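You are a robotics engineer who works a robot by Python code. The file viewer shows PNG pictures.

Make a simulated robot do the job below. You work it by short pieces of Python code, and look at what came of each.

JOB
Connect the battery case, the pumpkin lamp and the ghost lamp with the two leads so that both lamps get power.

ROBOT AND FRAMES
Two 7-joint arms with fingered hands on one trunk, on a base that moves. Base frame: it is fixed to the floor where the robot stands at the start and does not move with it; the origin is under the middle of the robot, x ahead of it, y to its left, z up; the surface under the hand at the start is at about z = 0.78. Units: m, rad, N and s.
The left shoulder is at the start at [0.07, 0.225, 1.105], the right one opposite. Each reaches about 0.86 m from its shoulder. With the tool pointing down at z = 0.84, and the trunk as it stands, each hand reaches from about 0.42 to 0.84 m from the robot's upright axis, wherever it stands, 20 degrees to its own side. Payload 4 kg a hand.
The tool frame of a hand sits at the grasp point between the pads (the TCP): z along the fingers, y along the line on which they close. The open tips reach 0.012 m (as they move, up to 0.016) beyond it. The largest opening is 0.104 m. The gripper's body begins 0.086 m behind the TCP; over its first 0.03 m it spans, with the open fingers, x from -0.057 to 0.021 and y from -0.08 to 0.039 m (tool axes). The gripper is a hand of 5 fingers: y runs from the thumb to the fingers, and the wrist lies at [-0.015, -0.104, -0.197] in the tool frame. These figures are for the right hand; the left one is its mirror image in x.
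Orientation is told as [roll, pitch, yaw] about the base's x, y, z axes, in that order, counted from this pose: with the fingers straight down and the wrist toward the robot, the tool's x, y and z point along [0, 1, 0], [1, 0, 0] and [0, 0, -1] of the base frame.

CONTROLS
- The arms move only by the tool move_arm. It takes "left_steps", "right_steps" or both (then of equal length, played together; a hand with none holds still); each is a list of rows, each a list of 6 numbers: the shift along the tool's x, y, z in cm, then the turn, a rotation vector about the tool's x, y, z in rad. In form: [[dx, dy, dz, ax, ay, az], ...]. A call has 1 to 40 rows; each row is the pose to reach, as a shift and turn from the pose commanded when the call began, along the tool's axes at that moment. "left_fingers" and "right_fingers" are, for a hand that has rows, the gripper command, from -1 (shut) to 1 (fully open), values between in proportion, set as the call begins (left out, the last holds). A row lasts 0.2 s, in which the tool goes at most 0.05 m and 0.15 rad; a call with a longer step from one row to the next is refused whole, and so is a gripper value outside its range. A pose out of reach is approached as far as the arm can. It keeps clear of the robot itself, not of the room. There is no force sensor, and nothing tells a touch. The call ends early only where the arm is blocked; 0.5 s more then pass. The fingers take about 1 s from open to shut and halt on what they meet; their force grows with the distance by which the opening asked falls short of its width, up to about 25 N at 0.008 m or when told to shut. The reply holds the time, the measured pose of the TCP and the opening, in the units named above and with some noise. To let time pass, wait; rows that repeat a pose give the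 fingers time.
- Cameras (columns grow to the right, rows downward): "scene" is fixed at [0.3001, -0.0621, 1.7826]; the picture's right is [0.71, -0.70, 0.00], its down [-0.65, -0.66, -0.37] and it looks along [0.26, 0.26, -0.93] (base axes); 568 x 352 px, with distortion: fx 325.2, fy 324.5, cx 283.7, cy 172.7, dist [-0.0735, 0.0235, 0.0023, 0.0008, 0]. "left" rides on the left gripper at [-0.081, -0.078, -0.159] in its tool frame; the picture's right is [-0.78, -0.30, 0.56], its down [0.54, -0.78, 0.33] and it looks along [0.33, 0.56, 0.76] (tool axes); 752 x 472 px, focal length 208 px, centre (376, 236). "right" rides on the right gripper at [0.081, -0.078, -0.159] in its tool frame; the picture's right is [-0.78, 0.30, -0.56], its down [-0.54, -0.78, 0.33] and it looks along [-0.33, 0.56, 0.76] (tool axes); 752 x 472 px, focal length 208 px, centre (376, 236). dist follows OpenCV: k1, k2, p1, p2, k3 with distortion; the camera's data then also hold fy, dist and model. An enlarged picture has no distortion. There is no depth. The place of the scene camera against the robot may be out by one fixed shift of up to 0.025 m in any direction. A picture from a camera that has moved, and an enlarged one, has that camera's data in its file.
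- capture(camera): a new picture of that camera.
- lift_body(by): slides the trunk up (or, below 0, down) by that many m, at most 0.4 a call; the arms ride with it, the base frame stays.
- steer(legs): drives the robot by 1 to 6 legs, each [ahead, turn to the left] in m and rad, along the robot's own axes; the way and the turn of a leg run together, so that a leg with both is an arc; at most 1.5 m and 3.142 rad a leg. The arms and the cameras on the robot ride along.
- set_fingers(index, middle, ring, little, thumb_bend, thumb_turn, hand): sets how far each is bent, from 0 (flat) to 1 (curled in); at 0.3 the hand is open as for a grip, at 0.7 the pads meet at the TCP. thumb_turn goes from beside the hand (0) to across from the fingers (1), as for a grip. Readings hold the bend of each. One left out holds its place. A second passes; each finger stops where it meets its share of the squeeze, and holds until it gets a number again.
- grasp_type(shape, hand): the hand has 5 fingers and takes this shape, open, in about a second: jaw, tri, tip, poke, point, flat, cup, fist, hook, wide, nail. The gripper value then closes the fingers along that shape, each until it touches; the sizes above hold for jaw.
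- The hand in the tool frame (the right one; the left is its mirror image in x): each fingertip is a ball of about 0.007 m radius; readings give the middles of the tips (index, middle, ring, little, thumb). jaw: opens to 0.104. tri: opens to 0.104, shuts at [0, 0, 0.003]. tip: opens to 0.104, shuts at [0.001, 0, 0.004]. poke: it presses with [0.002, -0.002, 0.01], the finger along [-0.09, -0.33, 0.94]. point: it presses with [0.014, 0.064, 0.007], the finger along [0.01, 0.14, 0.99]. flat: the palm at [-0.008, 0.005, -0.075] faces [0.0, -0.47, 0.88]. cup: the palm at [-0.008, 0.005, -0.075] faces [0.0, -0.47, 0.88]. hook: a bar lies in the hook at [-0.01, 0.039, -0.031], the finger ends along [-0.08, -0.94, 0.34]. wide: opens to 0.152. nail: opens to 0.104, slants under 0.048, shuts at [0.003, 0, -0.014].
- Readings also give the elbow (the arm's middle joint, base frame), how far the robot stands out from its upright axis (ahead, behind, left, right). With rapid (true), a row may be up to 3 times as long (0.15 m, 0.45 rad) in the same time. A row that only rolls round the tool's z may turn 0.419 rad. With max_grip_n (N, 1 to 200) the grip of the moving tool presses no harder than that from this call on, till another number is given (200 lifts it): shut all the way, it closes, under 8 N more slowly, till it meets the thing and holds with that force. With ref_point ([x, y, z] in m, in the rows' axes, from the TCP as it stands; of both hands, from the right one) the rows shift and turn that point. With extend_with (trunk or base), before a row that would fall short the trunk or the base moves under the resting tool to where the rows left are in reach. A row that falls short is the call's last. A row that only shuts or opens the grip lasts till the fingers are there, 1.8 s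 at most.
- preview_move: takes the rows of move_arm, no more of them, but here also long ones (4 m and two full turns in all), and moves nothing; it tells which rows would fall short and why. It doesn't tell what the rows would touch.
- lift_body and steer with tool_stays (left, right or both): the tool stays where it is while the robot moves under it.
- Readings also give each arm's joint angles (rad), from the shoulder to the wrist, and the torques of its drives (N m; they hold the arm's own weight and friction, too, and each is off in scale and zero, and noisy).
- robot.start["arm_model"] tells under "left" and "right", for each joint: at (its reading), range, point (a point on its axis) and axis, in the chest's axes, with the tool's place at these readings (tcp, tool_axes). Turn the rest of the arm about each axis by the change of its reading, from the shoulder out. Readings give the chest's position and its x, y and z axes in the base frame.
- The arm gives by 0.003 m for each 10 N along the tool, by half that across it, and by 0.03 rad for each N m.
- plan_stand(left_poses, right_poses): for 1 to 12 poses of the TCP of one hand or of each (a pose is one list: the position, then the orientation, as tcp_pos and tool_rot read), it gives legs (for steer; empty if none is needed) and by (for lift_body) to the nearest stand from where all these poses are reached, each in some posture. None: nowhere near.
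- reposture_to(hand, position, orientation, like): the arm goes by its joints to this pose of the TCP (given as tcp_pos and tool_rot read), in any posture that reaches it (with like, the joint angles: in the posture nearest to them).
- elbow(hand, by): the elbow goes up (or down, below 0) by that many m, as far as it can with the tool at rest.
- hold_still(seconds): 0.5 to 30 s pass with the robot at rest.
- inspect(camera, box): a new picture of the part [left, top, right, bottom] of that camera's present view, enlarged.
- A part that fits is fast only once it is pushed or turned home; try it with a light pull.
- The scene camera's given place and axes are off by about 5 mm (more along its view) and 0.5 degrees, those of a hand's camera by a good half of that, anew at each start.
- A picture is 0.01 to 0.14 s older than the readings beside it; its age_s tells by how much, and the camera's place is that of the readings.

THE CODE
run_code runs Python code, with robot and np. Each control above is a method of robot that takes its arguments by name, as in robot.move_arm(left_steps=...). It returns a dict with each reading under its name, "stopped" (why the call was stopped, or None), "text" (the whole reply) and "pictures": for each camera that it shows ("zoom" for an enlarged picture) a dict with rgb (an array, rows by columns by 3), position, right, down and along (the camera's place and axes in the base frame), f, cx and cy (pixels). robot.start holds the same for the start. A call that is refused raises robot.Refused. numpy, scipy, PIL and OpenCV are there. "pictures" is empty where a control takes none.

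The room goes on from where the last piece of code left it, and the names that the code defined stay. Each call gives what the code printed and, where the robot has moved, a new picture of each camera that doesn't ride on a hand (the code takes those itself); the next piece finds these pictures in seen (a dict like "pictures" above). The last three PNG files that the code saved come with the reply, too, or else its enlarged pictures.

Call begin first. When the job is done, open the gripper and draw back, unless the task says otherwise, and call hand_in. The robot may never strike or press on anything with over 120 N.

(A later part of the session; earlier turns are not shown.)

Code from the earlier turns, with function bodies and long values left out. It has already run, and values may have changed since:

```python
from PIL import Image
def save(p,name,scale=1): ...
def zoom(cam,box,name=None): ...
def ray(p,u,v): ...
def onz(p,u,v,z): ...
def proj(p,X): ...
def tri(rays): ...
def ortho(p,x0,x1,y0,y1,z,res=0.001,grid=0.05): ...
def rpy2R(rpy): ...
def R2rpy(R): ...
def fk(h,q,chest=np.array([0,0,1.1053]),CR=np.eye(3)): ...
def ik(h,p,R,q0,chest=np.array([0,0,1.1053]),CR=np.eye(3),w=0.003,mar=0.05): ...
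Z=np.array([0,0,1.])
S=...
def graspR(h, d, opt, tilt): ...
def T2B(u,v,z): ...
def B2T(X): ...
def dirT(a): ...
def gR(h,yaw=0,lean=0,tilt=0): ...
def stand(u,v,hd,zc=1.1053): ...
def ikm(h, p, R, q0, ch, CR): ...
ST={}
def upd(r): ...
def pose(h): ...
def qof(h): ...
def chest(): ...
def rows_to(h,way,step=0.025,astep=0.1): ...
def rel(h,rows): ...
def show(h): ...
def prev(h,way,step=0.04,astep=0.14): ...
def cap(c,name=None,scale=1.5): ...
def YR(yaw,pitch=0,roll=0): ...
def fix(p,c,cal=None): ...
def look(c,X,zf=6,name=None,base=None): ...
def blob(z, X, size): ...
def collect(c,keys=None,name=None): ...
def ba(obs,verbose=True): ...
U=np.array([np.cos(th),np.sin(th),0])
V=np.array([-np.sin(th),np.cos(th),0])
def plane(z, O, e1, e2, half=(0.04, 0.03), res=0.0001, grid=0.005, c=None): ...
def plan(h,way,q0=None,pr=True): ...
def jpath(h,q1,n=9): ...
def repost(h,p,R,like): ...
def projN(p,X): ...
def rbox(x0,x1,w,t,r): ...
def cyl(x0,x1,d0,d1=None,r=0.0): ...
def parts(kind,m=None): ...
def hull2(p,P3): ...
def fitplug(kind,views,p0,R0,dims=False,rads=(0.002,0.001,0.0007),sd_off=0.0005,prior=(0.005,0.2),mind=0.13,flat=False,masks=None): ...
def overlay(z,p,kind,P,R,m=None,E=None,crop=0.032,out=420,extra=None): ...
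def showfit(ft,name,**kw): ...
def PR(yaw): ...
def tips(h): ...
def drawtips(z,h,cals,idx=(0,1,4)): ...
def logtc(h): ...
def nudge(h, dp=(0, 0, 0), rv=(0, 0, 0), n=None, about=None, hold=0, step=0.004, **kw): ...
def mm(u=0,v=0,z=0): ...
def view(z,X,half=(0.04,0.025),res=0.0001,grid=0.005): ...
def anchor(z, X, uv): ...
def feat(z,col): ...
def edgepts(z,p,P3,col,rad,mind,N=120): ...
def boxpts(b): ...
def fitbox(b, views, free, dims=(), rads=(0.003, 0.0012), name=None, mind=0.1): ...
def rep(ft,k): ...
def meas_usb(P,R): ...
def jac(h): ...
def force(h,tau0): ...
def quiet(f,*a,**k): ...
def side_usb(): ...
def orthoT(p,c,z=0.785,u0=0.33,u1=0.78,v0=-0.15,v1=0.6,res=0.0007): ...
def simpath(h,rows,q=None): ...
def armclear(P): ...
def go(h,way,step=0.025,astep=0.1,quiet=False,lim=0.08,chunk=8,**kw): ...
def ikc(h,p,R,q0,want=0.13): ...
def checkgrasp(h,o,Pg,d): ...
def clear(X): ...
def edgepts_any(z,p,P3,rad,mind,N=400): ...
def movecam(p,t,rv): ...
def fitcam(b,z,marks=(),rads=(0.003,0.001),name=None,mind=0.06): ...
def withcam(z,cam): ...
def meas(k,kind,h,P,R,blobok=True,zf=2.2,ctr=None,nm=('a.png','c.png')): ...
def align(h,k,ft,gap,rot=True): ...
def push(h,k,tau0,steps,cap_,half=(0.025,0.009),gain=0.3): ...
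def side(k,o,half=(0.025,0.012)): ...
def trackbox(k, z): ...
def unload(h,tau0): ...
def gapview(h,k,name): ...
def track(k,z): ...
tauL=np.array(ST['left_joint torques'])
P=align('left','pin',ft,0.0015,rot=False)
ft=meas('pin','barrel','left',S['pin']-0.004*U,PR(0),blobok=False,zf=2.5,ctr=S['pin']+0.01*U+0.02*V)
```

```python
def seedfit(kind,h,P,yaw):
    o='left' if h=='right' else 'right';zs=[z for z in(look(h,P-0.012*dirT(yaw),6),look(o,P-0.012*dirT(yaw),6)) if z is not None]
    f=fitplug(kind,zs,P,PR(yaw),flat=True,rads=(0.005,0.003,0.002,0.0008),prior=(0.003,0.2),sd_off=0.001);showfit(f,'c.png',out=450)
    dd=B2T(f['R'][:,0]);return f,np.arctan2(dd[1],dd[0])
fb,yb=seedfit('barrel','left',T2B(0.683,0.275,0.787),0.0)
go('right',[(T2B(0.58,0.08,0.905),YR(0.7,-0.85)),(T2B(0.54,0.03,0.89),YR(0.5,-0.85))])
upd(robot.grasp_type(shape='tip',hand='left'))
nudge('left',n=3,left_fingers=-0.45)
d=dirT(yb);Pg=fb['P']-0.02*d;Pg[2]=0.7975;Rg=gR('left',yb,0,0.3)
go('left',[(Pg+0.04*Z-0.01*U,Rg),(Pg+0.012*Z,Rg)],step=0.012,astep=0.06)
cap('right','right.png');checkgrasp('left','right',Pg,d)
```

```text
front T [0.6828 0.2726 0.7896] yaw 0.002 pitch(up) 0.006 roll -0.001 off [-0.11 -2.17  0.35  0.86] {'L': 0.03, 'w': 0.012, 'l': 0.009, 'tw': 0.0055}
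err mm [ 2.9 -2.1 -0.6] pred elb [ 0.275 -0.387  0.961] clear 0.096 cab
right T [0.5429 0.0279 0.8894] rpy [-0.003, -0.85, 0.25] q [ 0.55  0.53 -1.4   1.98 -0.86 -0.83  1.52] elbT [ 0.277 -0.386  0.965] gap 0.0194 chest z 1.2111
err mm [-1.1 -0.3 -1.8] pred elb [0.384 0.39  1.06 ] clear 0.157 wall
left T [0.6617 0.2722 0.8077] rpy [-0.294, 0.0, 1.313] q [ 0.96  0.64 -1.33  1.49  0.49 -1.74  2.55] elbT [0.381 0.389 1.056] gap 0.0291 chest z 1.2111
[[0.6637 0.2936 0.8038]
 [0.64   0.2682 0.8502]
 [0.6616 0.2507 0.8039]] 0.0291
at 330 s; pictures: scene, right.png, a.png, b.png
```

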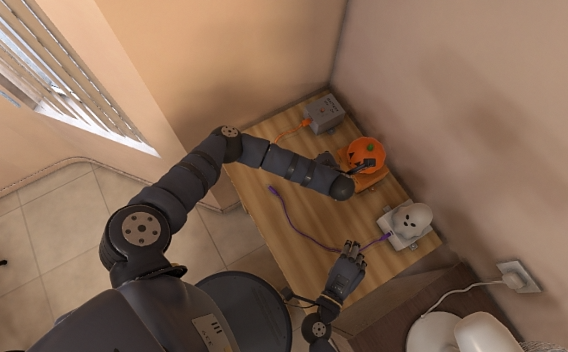

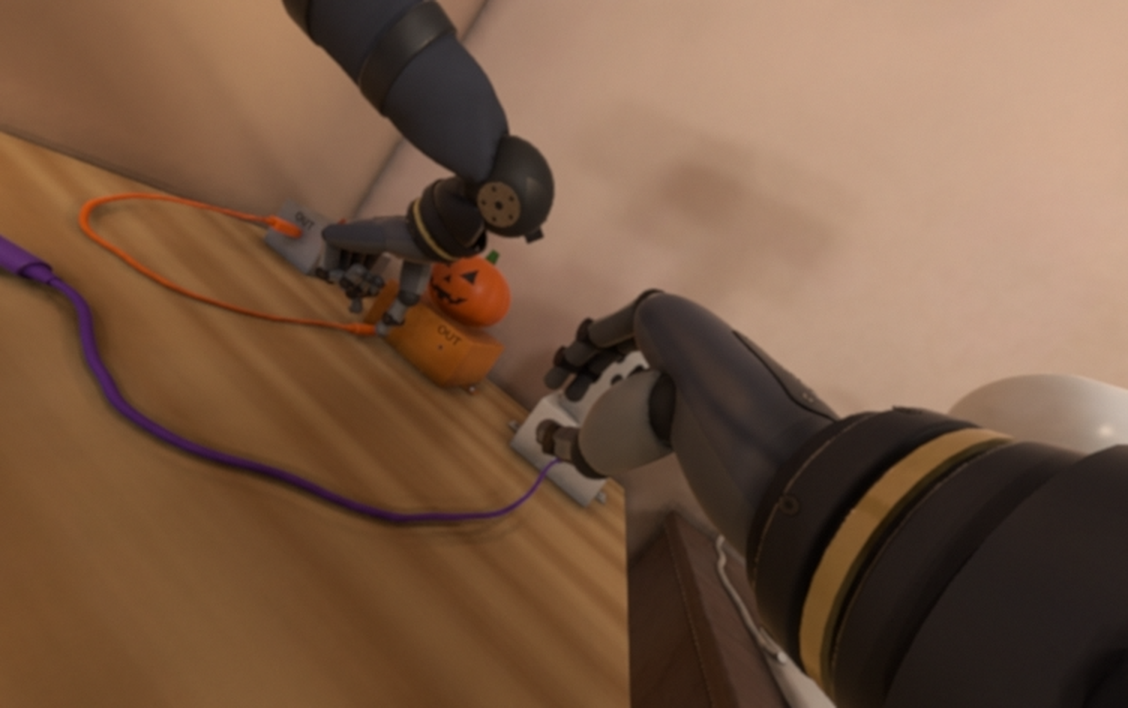

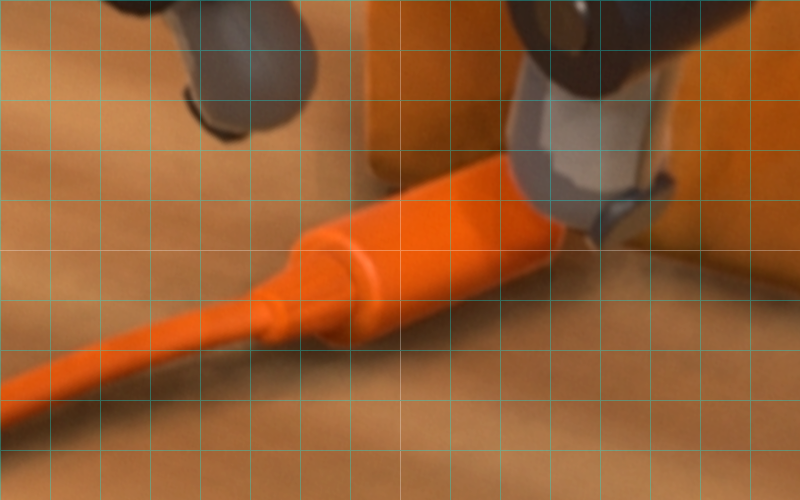

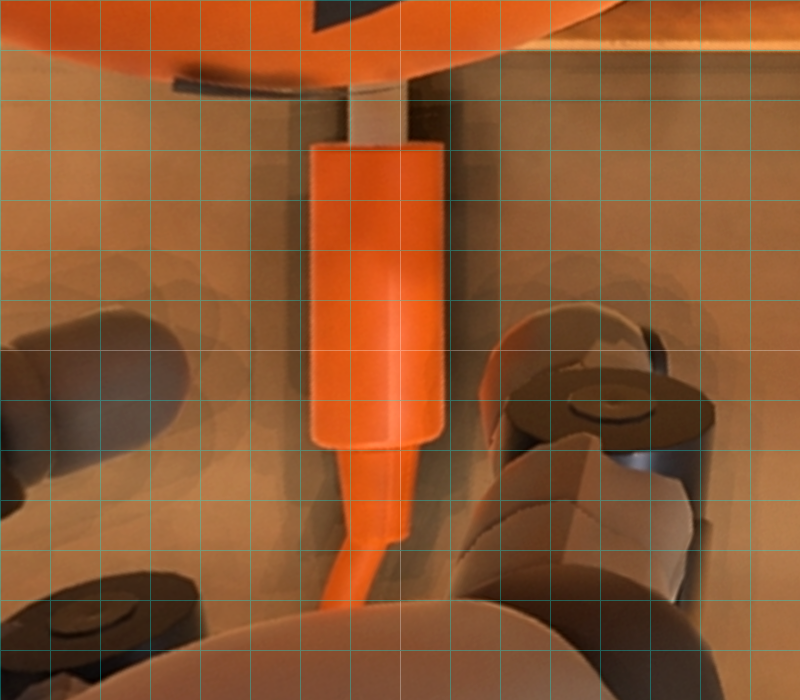

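```python
def touchdown(h,zstart=0.7955,fmax=1.8,n=8):
    p=pose(h)[0];nudge(h,T2B(0,0,zstart+0.001-p[2]),step=0.003);nudge(h,mm(0,0,-1),hold=1)
    t0=np.array(ST[h+'_joint torques'])
    for i in range(n):
        nudge(h,mm(0,0,-1),hold=1);Fq=force(h,t0);print(Fq,ST[h+'_tcp_pos'][2],end=' | ')
        if Fq[2]<-fmax: break
    print()
nudge('left',mm(2,4.5,0),step=0.003)
touchdown('left')
p=pose('left')[0];z=look('right',p,6);i0=view(z,p-0.004*Z,(0.04,0.018))
nudge('left',n=3,left_fingers=-1,max_grip_n=4);print(ST['left_finger_gap'],ST['left_fingertips'])
z=look('right',p,6);i1=view(z,p-0.004*Z,(0.04,0.018))
nudge('left',mm(-2,0,5),step=0.003)
nudge('left',mm(-52,-35,0),rv=-0.1*Z,step=0.008);print(ST['left_finger_gap'])
p=pose('left')[0];z=look('right',p,6);i2=view(z,p-0.004*Z,(0.04,0.018))
Image.fromarray(np.concatenate([i0,i1,i2],0)).save('a.png')
```

```text
[ 0.3  0.2 -0.4] 0.7932 | [ 0.1  0.1 -0.5] 0.793 | [-0.   0.  -1.8] 0.7929 | [ 0.1  0.3 -3.8] 0.7931 | 
0.0075 [[-0.0006, 0.01, 0.0041], [0.0086, -0.0042, -0.0536], [0.0254, -0.0069, -0.0602], [0.0355, -0.0066, -0.067], [-0.0016, -0.0136, 0.0033]]
0.0063
at 339 s; pictures: scene, a.png
```

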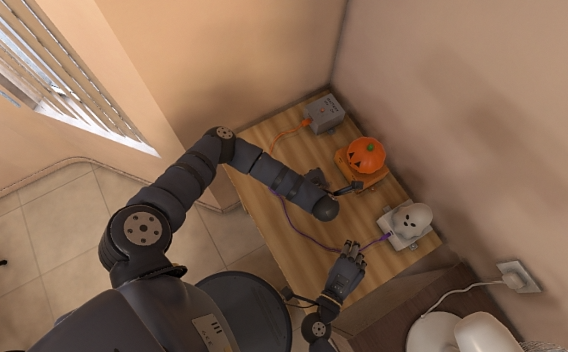

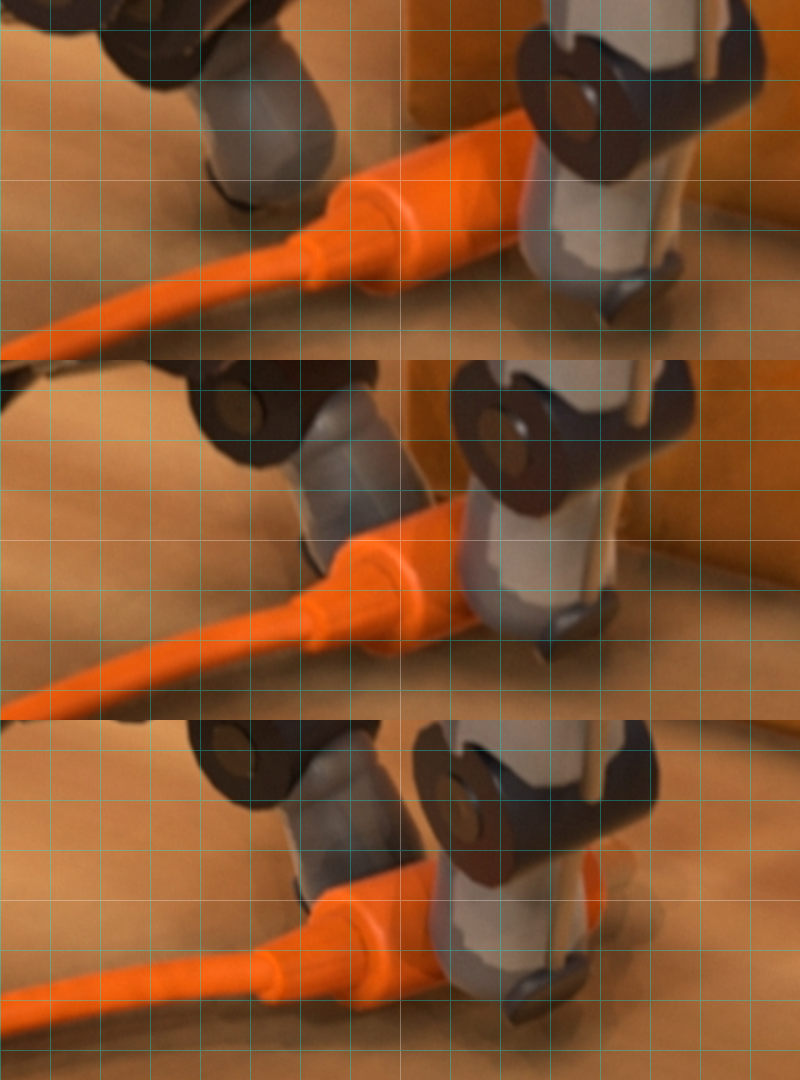

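```python
nudge('left',mm(0,0,-3.5),step=0.002,hold=1)
nudge('left',n=3,left_fingers=-0.7);nudge('left',n=3,left_fingers=-0.35)
Pq=pose('left')[0].copy()
nudge('left',mm(-5,0,45),step=0.01)
upd(robot.grasp_type(shape='tri',hand='left'));nudge('left',n=3,left_fingers=-0.45)
go('left',[(Pq+0.05*Z-0.012*U-0.01*V,gR('left',-0.1,0,0.04))],step=0.012,astep=0.06)
upd(robot.hold_still(seconds=2))
z=look('left',Pq,3);O=Pq.copy();O[2]=0.7875;print(B2T(O));Image.fromarray(plane(z,O,-V,U,(0.05,0.05),0.00015)).save('b.png')
```

```text
err mm [ 0.9 -1.3 -1. ] pred elb [0.392 0.386 1.069] clear 0.171 wall
left T [0.5981 0.2291 0.8417] rpy [-0.043, 0.001, 1.216] q [ 1.01  0.62 -1.33  1.66  0.68 -2.    2.44] elbT [0.393 0.386 1.066] gap 0.0307 chest z 1.2105
[0.6093 0.2405 0.7875]
at 351 s; pictures: scene, b.png
```

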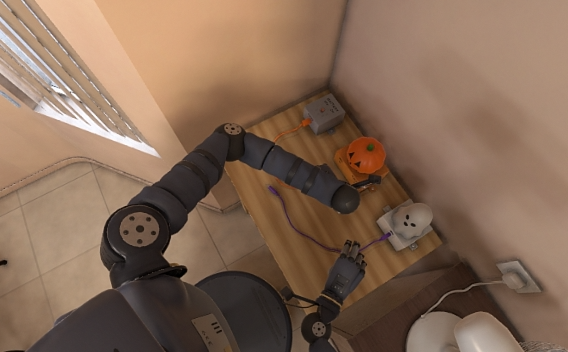

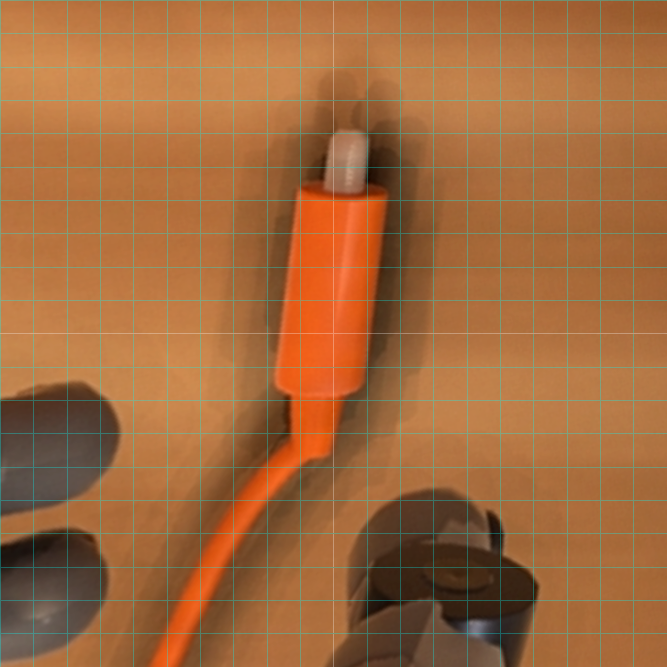

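```python
fb,yb=seedfit('barrel','left',O+mm(21.3,-1.6,0),-0.12)
upd(robot.elbow(hand='left',by=0.03))
d=dirT(yb);Pg=fb['P']-0.0185*d+0.003*np.cross(Z,d);Pg[2]=0.7975;Rg=gR('left',yb,0,0.015)
go('left',[(Pg+0.025*Z,Rg),(Pg,Rg)],step=0.008)
checkgrasp('left','right',Pg,d)
```

```text
front T [0.6301 0.2374 0.7882] yaw -0.132 pitch(up) 0.004 roll 0.000 off [ 0.56 -1.36 -0.59  0.94] {'L': 0.03, 'w': 0.012, 'l': 0.009, 'tw': 0.0055}
err mm [-1.2 -0.4 -0.3] pred elb [0.402 0.38  1.083] clear 0.192 wall
left T [0.611  0.2425 0.7972] rpy [-0.017, 0.003, 1.184] q [ 1.1   0.62 -1.56  1.52  0.77 -1.79  2.45] elbT [0.405 0.38  1.084] gap 0.0307 chest z 1.2093
[[0.6225 0.2629 0.7936]
 [0.6049 0.2658 0.7931]
 [0.6079 0.2192 0.7937]] 0.0307
at 354 s; pictures: scene, c.png, a.png, b.png
```

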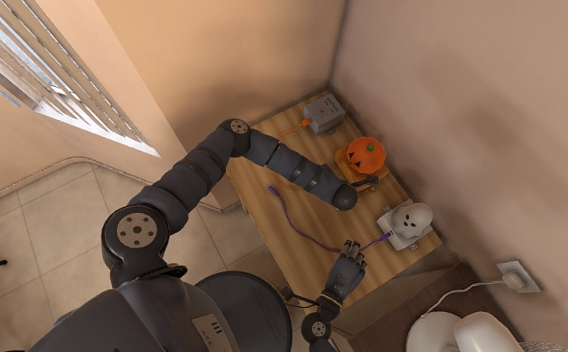

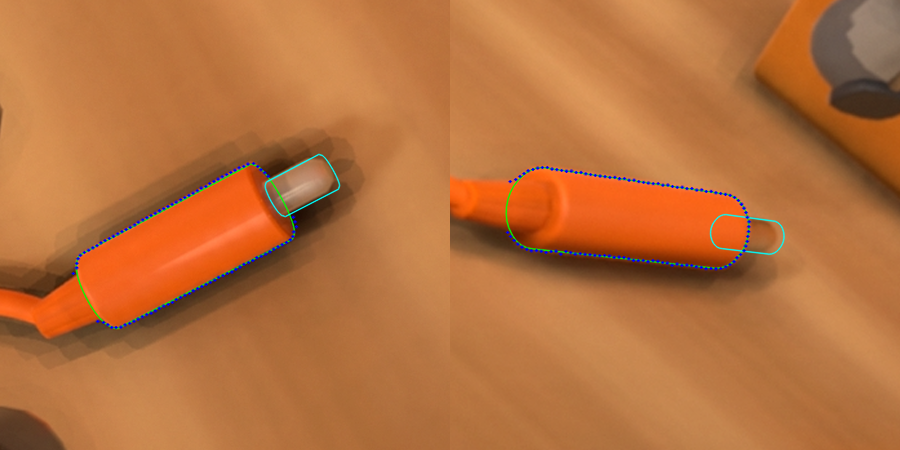

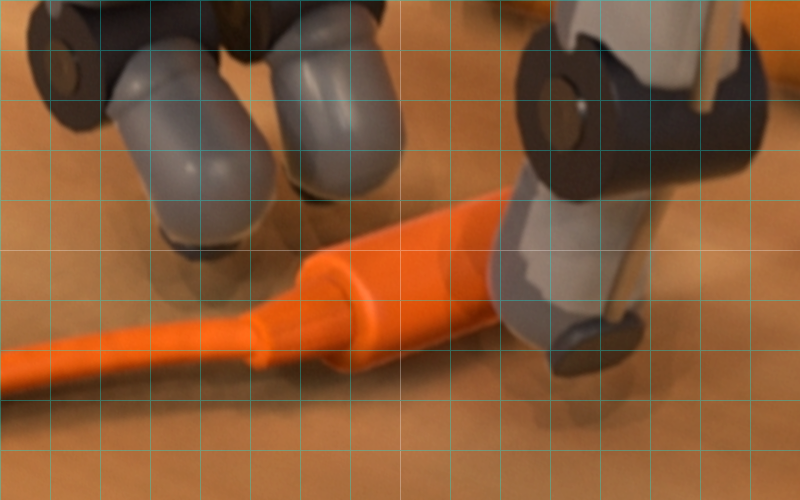

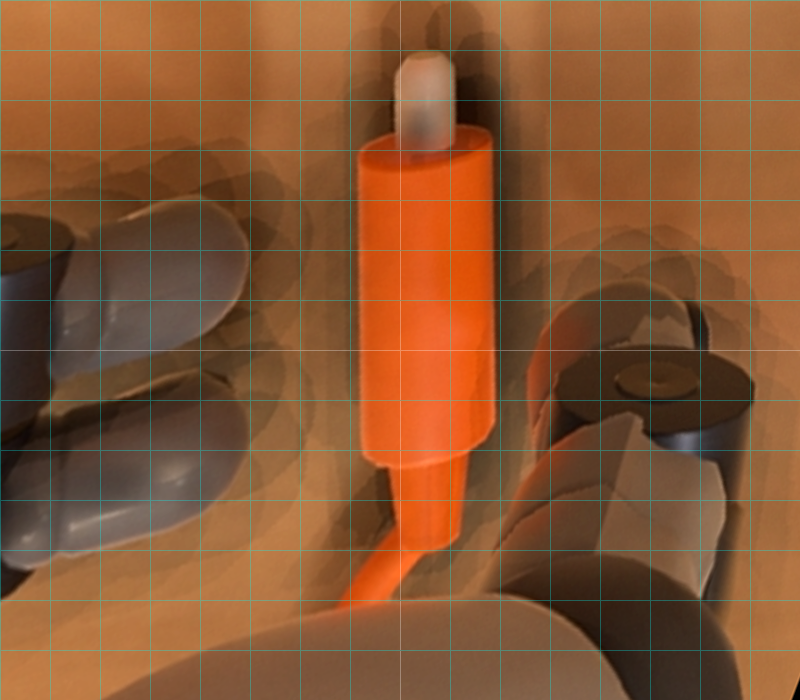

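```python
nudge('left',0.0015*np.cross(Z,d)-0.0007*d,step=0.002)
touchdown('left',0.795,fmax=2.2)
p=pose('left')[0];z=look('right',p,6);i0=view(z,p-0.004*Z,(0.04,0.018))
nudge('left',n=3,left_fingers=-1,max_grip_n=6);print(ST['left_finger_gap'],ST['left_fingertips'])
z=look('right',p,6);i1=view(z,p-0.004*Z,(0.04,0.018))
nudge('left',mm(0,0,32),step=0.008)
print(ST['left_finger_gap'],ST['left_fingertips'])
p=pose('left')[0];z=look('right',p,6);i2=view(z,p-0.004*Z,(0.04,0.018))
Image.fromarray(np.concatenate([i0,i1,i2],0)).save('a.png')
def ownview(h): return robot.inspect(camera=h,box=[340,235,440,298] if h=='left' else [312,235,412,298])['pictures']['zoom']['rgb']
OV=[ownview('left')];Image.fromarray(np.asarray(OV[0]).astype(np.uint8)).save('b.png')
```

```text
[-0.4  0.   0.9] 0.7954 | [-0.3 -0.1  0.5] 0.7936 | [-0.5  0.1  0.7] 0.7913 | [ 0.   0.4 -1.2] 0.7916 | [-0.5 -0.4 -2.5] 0.7921 | 
0.006 [[-0.009, 0.0105, 0.0049], [0.009, 0.0101, 0.0038], [0.0257, -0.0068, -0.0553], [0.0357, -0.0078, -0.0617], [-0.0009, -0.0139, 0.0032]]
0.0074 [[-0.0085, 0.0103, 0.005], [0.009, 0.0101, 0.0038], [0.0254, -0.006, -0.0646], [0.037, -0.0056, -0.0691], [0.0001, -0.0122, 0.0029]]
at 361 s; pictures: scene, a.png, b.png
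```

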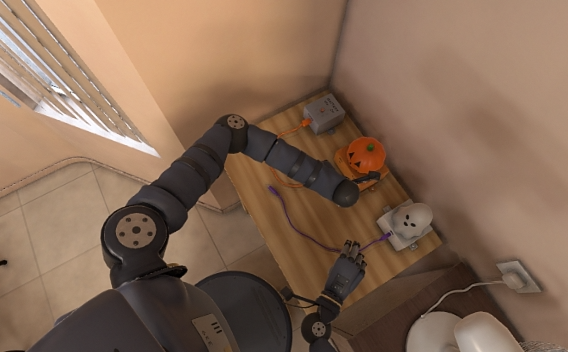

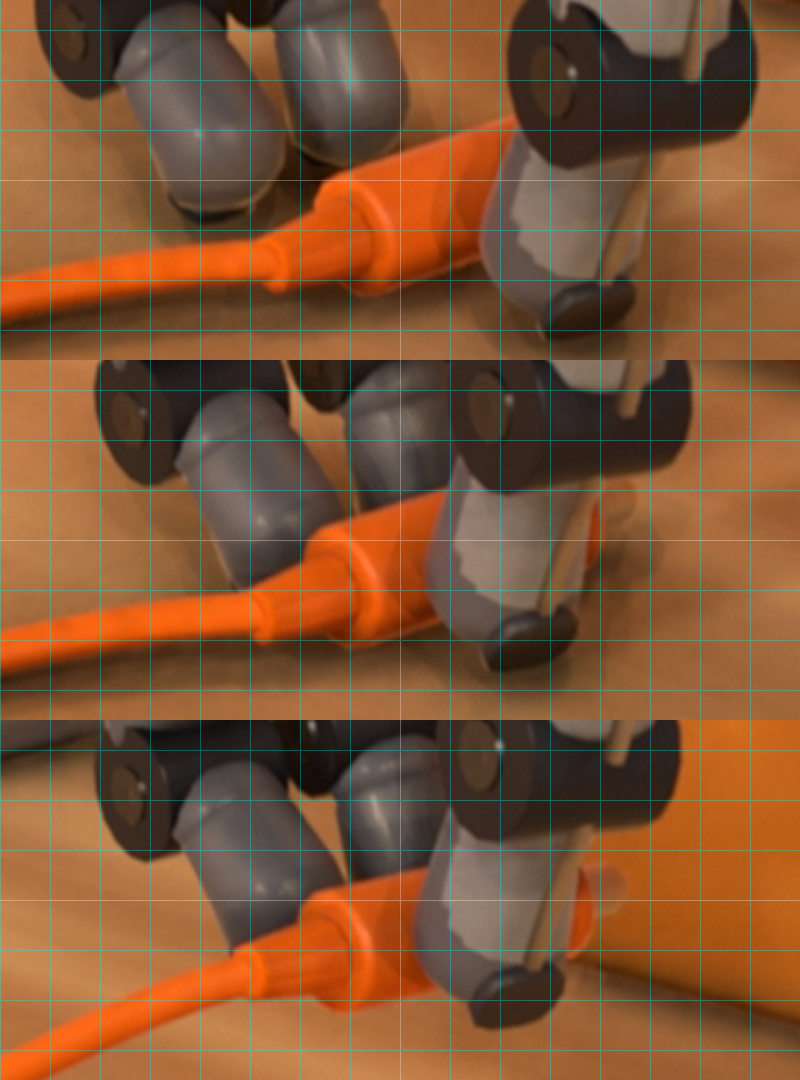

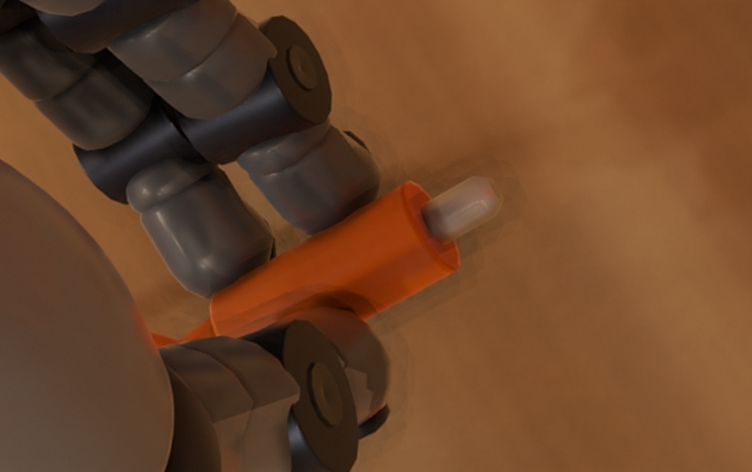

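```python
Rg=gR('left',0,0.5,0.015)
go('left',[(T2B(0.625,0.262,0.828),gR('left',-0.05,0.25,0.015)),(T2B(0.648,0.278,0.826),Rg)],step=0.015,astep=0.07)
go('right',[(T2B(0.58,0.08,0.91),YR(0.7,-0.85)),(T2B(0.62,0.125,0.895),YR(0.9,-0.85))])
OV.append(ownview('left'));Image.fromarray(np.concatenate([np.asarray(o)[100:380] for o in OV[-2:]],0).astype(np.uint8)).save('b.png');print(ST['left_finger_gap'])
p,R=pose('left')
ft=meas('pin','barrel','left',p+0.019*U+0.0065*R[:,2]-0.001*R[:,1],PR(0),zf=2.5,ctr=S['pin']+0.01*U+0.02*V)
print('in tool',R.T@(ft['P']-p))
```

```text
err mm [ 0.8  2.4 -2.6] pred elb [0.366 0.437 1.101] clear 0.141 wall
left T [0.6488 0.2804 0.8234] rpy [-0.013, 0.499, 1.32] q [ 1.07  0.82 -1.29  1.38  1.13 -1.49  2.18] elbT [0.369 0.436 1.099] gap 0.0074 chest z 1.2101
err mm [-1.6  0.8  0.5] pred elb [ 0.35  -0.325  0.988] clear 0.095 cab
right T [0.6184 0.1258 0.8955] rpy [0.003, -0.852, 0.651] q [ 0.77  0.31 -1.34  1.53 -0.78 -0.21  1.62] elbT [ 0.345 -0.324  0.987] gap 0.0194 chest z 1.2117
0.0074
right anchor shift mm [0.1316 1.2991]
left cam shift mm [ 0.1 -2.2  0.4] turn [-0.0032 -0.0002 -0.0015] 114
front T [0.6677 0.2735 0.8187] yaw -0.029 pitch(up) -0.032 roll -0.001 off [ 0.04 -0.01 -0.02 -0.02] {'L': 0.03, 'w': 0.012, 'l': 0.009, 'tw': 0.0055}
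tip - socket mm [-16.02  -0.83  -2.47]
in tool [-0.0188 -0.0036  0.0074]
at 365 s; pictures: scene, b.png, a.png, c.png
```

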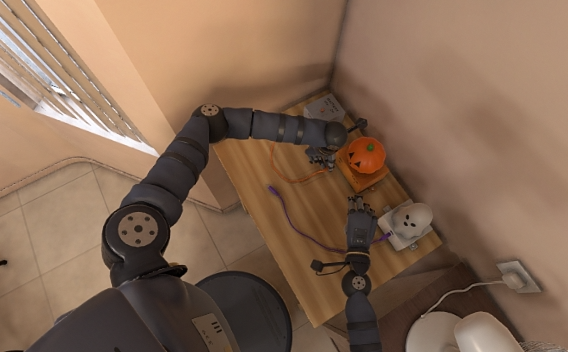

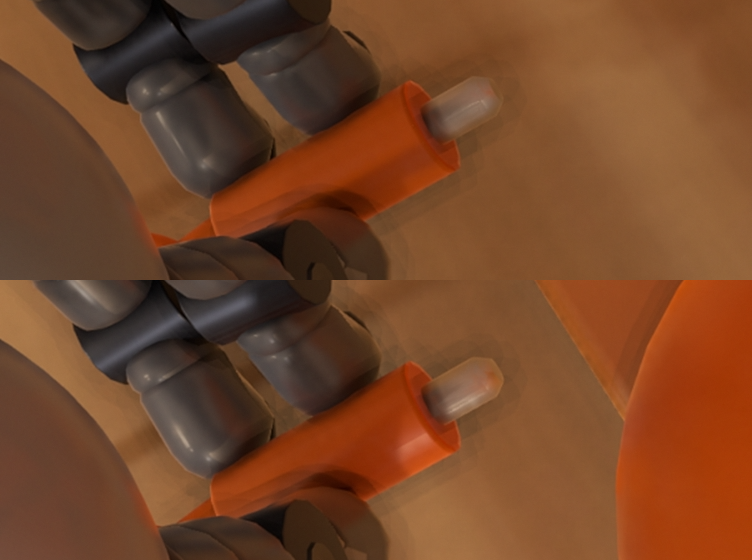

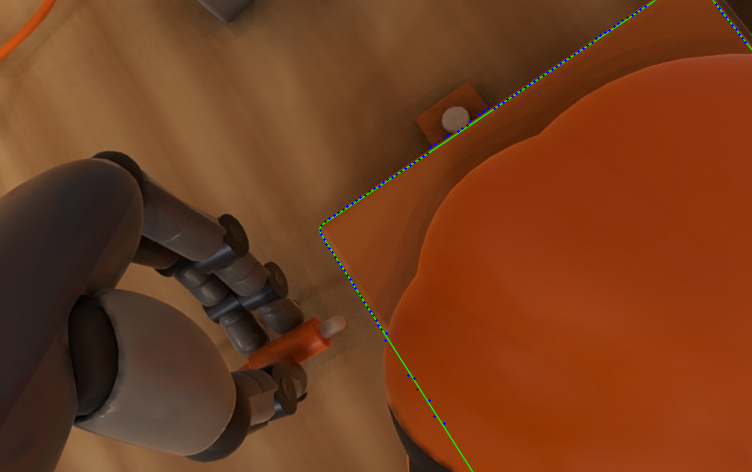

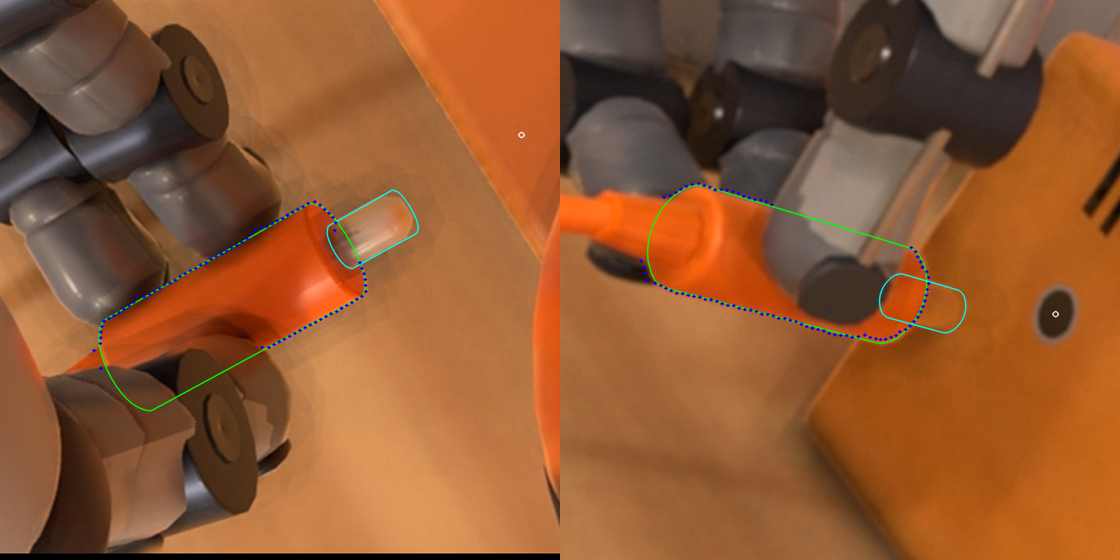

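```python
kw=dict(blobok=False,zf=2.5,ctr=S['pin']+0.01*U+0.02*V)
P=align('left','pin',ft,0.004);ft=meas('pin','barrel','left',P,PR(0),**kw)
P=align('left','pin',ft,0.0015,rot=False);ft=meas('pin','barrel','left',P,PR(0),**kw)
tauL=np.array(ST['left_joint torques']);show('left')
OV.append(ownview('left'));Image.fromarray(np.concatenate([np.asarray(o)[100:380] for o in OV[-2:]],0).astype(np.uint8)).save('b.png')
```

```text
match 0.99 right anchor shift mm [0.785  1.6639]
left cam shift mm [-0.7 -3.3  1.1] turn [-0.0047  0.0009 -0.0011] 139
front T [0.6793 0.2732 0.8225] yaw 0.005 pitch(up) 0.019 roll 0.000 off [ 0.12  0.02 -0.08 -0.07] {'L': 0.03, 'w': 0.012, 'l': 0.009, 'tw': 0.0055}
tip - socket mm [-4.33 -0.87  1.75]
match 0.99 right anchor shift mm [0.785  1.6639]
left cam shift mm [-0.4 -1.9  0. ] turn [-0.0026  0.0008 -0.0013] 136
front T [0.6826 0.2739 0.8199] yaw 0.005 pitch(up) 0.020 roll 0.000 off [ 0.16  0.03 -0.11 -0.1 ] {'L': 0.03, 'w': 0.012, 'l': 0.009, 'tw': 0.0055}
tip - socket mm [-1.05 -0.1  -0.84]
left T [0.6646 0.2795 0.8235] rpy [-0.048, 0.497, 1.329] q [ 1.07  0.79 -1.28  1.34  1.1  -1.47  2.2 ] elbT [0.372 0.43  1.099] gap 0.0069 chest z 1.2117
at 367 s; pictures: scene, a.png, c.png, b.png
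```

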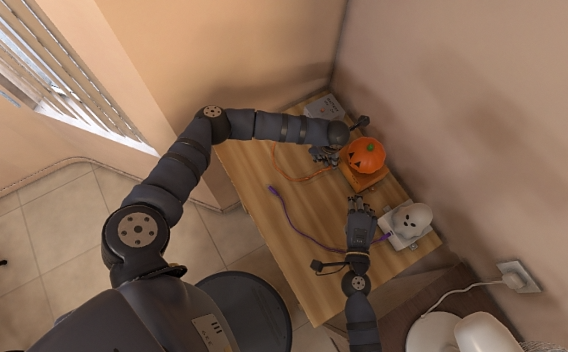

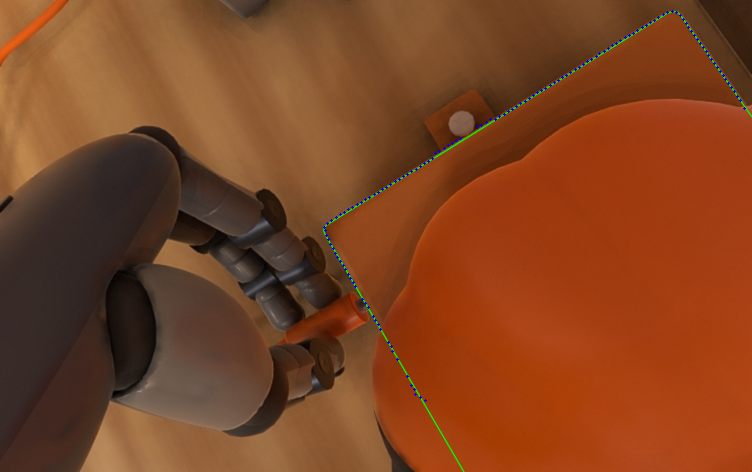

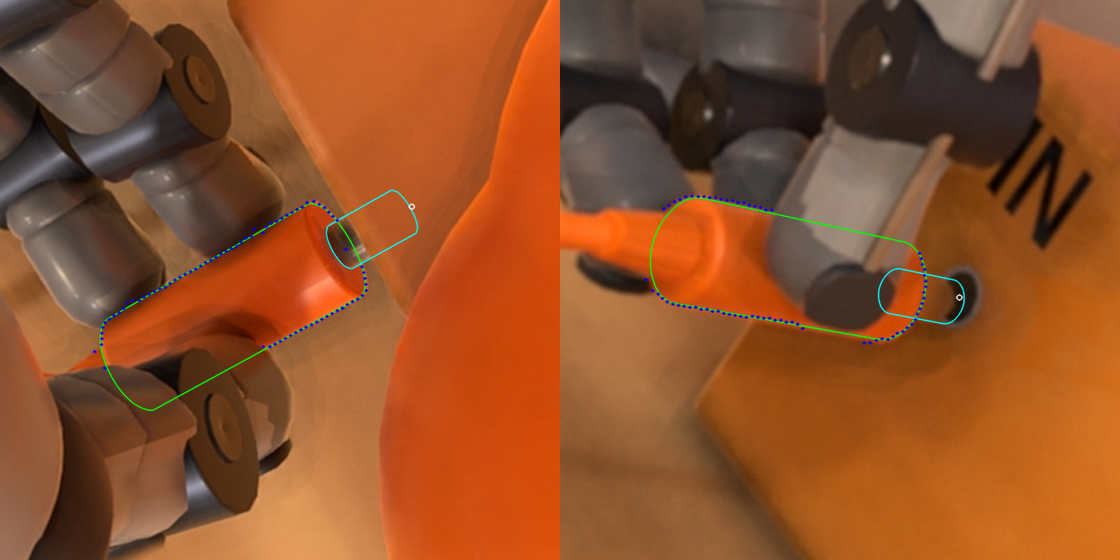

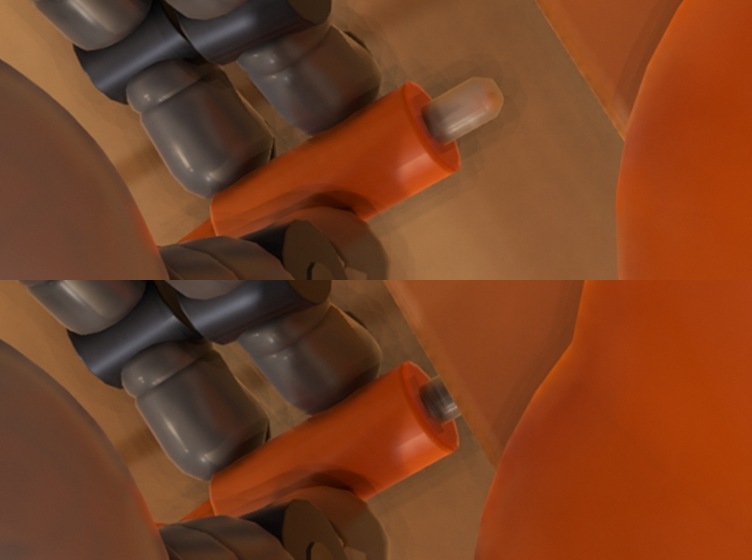

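```python
ims=[]
for dp in [mm(0.5,0,0.7),mm(2,0,0),mm(1.5,0,0)]:
    nudge('left',dp,step=0.001,hold=1);Fq=force('left',tauL);print(Fq,B2T(pose('left')[0]),ST['left_finger_gap']);ims.append(side('pin','right',(0.025,0.011)))
    if Fq[0]>3: break
Image.fromarray(np.concatenate(ims,0)).save('b.png')
ft=meas('pin','barrel','left',ft['P']+0.003*U,PR(0),**kw)
```

```text
[-1.3  0.3  2.4] [0.6648 0.2795 0.8239] 0.0069
[-0.1 -0.   1.6] [0.6668 0.2804 0.824 ] 0.0083
[ 0.7 -0.1  1.7] [0.6668 0.2809 0.8251] 0.0083
match 0.99 right anchor shift mm [0.7021 1.6073]
left cam shift mm [-1.  -2.3  0.4] turn [-0.0032  0.0015 -0.0014] 141
front T [0.6839 0.2732 0.8205] yaw -0.015 pitch(up) 0.057 roll 0.000 off [ 0.07  0.01 -0.04 -0.04] {'L': 0.03, 'w': 0.012, 'l': 0.009, 'tw': 0.0055}
tip - socket mm [ 0.22 -1.06  0.06]
at 369 s; pictures: scene, b.png, a.png, c.png
```

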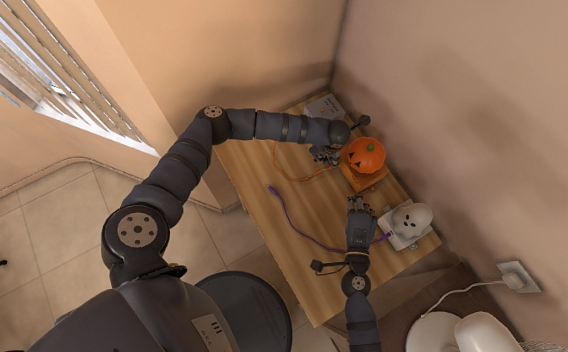

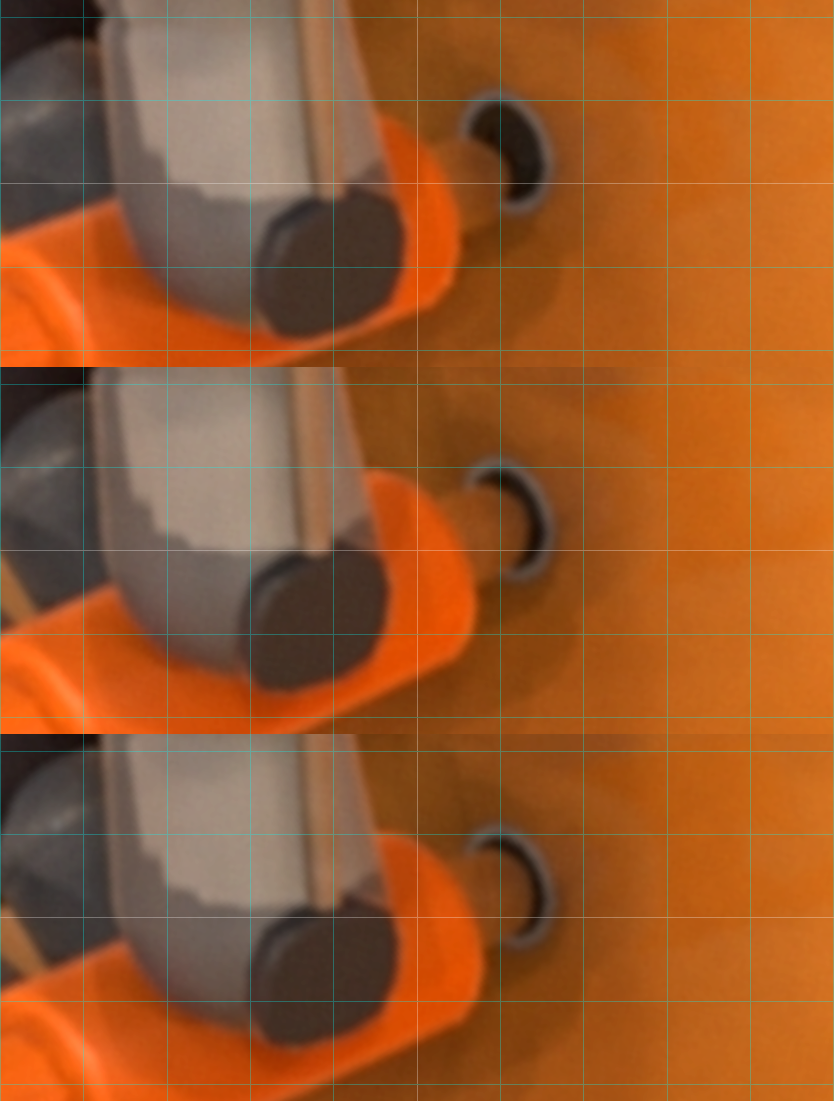

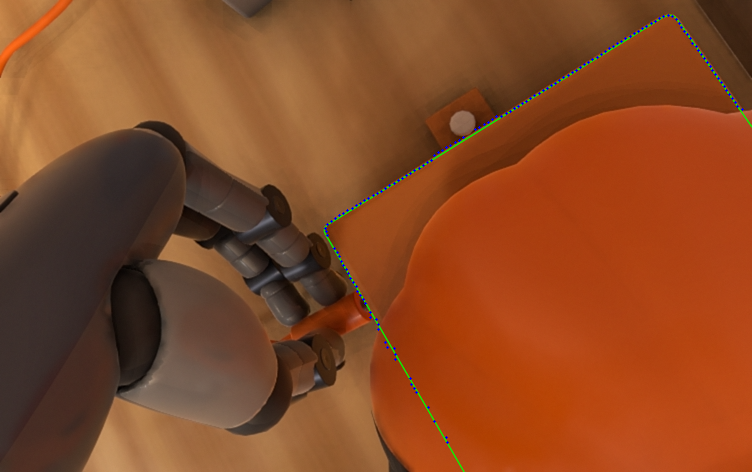

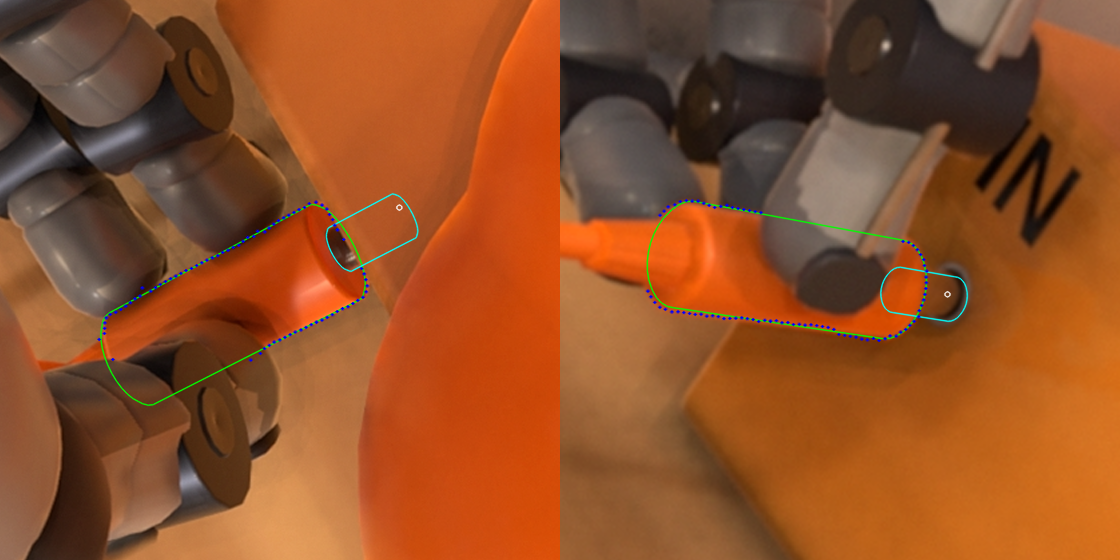

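```python
OV.append(ownview('left'));print(ST['left_fingertips'])
tip=ft['P']+ft['R'][:,0]*0.009;rv=0.8*np.cross(ft['R'][:,0],U)
nudge('left',mm(-0.3,0.9,0),rv=rv,about=tip,n=2,hold=1)
ims=[side('pin','right',(0.025,0.011))];print(force('left',tauL))
nudge('left',mm(2.2,0,0),step=0.001,hold=1);print(force('left',tauL),ST['left_finger_gap']);ims.append(side('pin','right',(0.025,0.011)))
Image.fromarray(np.concatenate(ims,0)).save('b.png')
ft=meas('pin','barrel','left',ft['P']+0.0015*U+0.0007*V,PR(0),**kw)
OV.append(ownview('left'));Image.fromarray(np.concatenate([np.asarray(o)[100:380] for o in OV[-3:]],0).astype(np.uint8)).save('a.png')
```

```text
[[-0.0079, 0.0103, 0.0048], [0.0093, 0.0106, 0.0038], [0.0251, -0.005, -0.065], [0.0367, -0.0058, -0.0713], [0.0007, -0.0114, 0.002]]
[-0.  -0.2  1. ]
[ 2.  -0.   1.7] 0.0069
match 0.99 right anchor shift mm [0.7015 1.6077]
left cam shift mm [-0.9 -3.4 -0.3] turn [-0.0046  0.0015 -0.0004] 135
front T [0.6848 0.2732 0.8205] yaw -0.018 pitch(up) 0.062 roll 0.001 off [ 0.04 -0.   -0.01 -0.03] {'L': 0.03, 'w': 0.012, 'l': 0.009, 'tw': 0.0055}
tip - socket mm [ 1.1  -1.05  0.12]
at 371 s; pictures: scene, b.png, c.png, a.png
```

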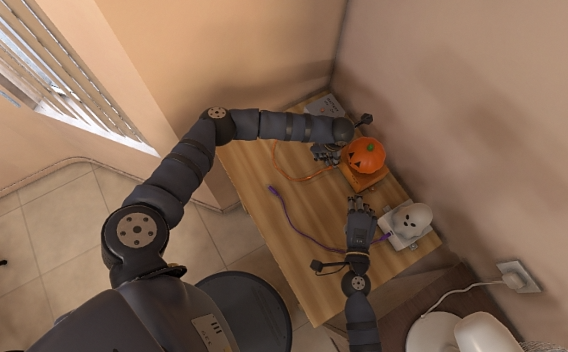

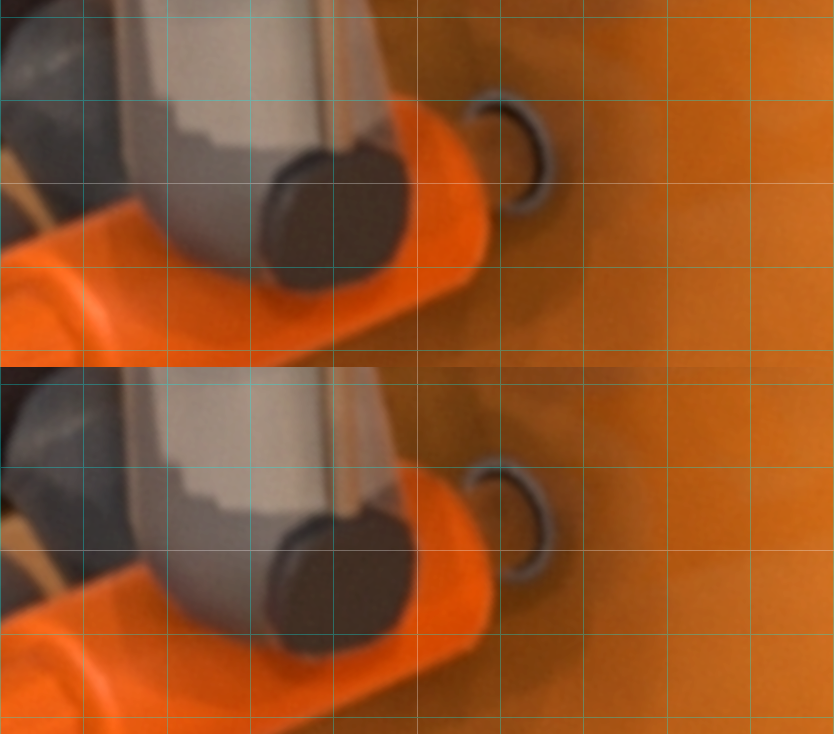

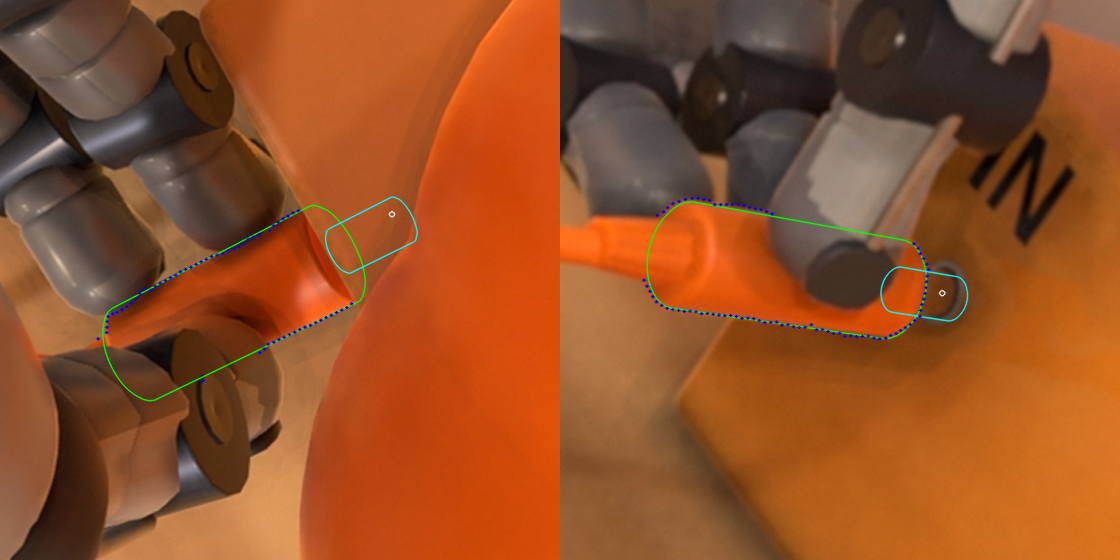

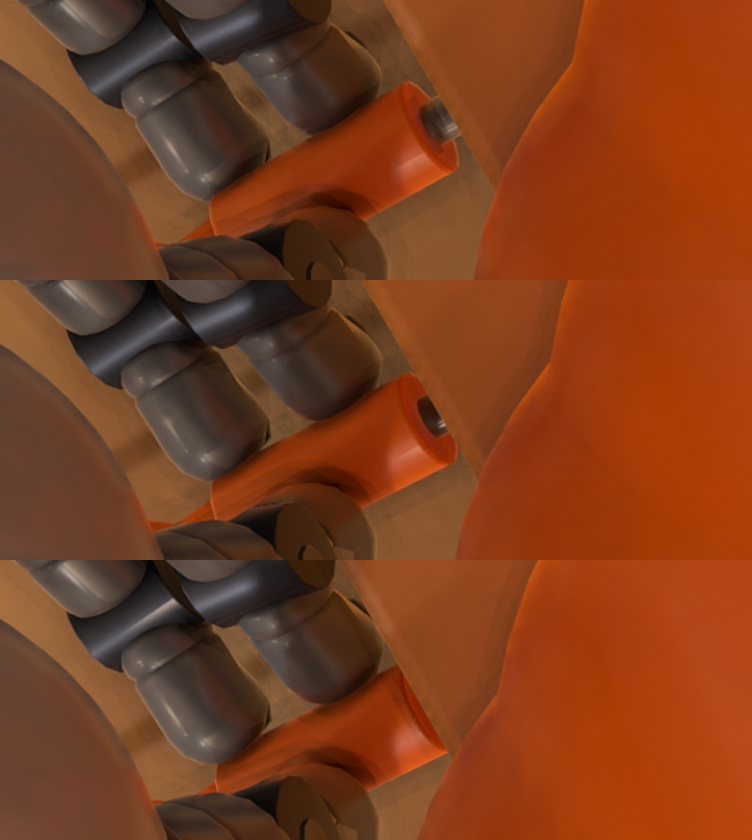

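```python
nudge('left',mm(-14,0,0),step=0.004)
go('left',[(T2B(0.62,0.255,0.812),gR('left',-0.05,0.1,0.015)),(T2B(0.612,0.245,0.803),gR('left',-0.1,0,0.015))],step=0.012,astep=0.1)
p=pose('left')[0];nudge('left',T2B(0,0,0.7965-p[2]),step=0.003,hold=1);print(ST['left_finger_gap'])
OV.append(ownview('left'))
nudge('left',n=3,left_fingers=-0.7);nudge('left',n=3,left_fingers=-0.45)
go('right',[(T2B(0.58,0.08,0.905),YR(0.7,-0.85)),(T2B(0.55,0.04,0.89),YR(0.55,-0.85))])
Pg=pose('left')[0];d=dirT(-0.1);checkgrasp('left','right',Pg,d)
Image.fromarray(np.asarray(OV[-1]).astype(np.uint8)).save('c.png')
```

```text
err mm [1.  0.3 0.7] pred elb [0.402 0.381 1.083] clear 0.152 wall
left T [0.613  0.2453 0.8037] rpy [-0.017, 0.009, 1.231] q [ 1.1   0.62 -1.52  1.51  0.79 -1.82  2.47] elbT [0.403 0.384 1.084] gap 0.0069 chest z 1.2104
['left hand out of reach, approached as far as the arm can: row 2 (row 2: the arm would meet the other arm; short by 0.003 m and 0.0 rad)']
0.0069
err mm [ 1.2 -0.8  0.5] pred elb [ 0.289 -0.384  0.969] clear 0.096 cab
right T [0.5512 0.0392 0.8905] rpy [0.001, -0.853, 0.301] q [ 0.59  0.52 -1.4   1.94 -0.83 -0.77  1.54] elbT [ 0.283 -0.382  0.965] gap 0.0194 chest z 1.2108
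[[0.6241 0.2669 0.7973]
 [0.6071 0.268  0.7966]
 [0.6103 0.2252 0.7988]] 0.0303
at 379 s; pictures: scene, a.png, b.png, c.png
```

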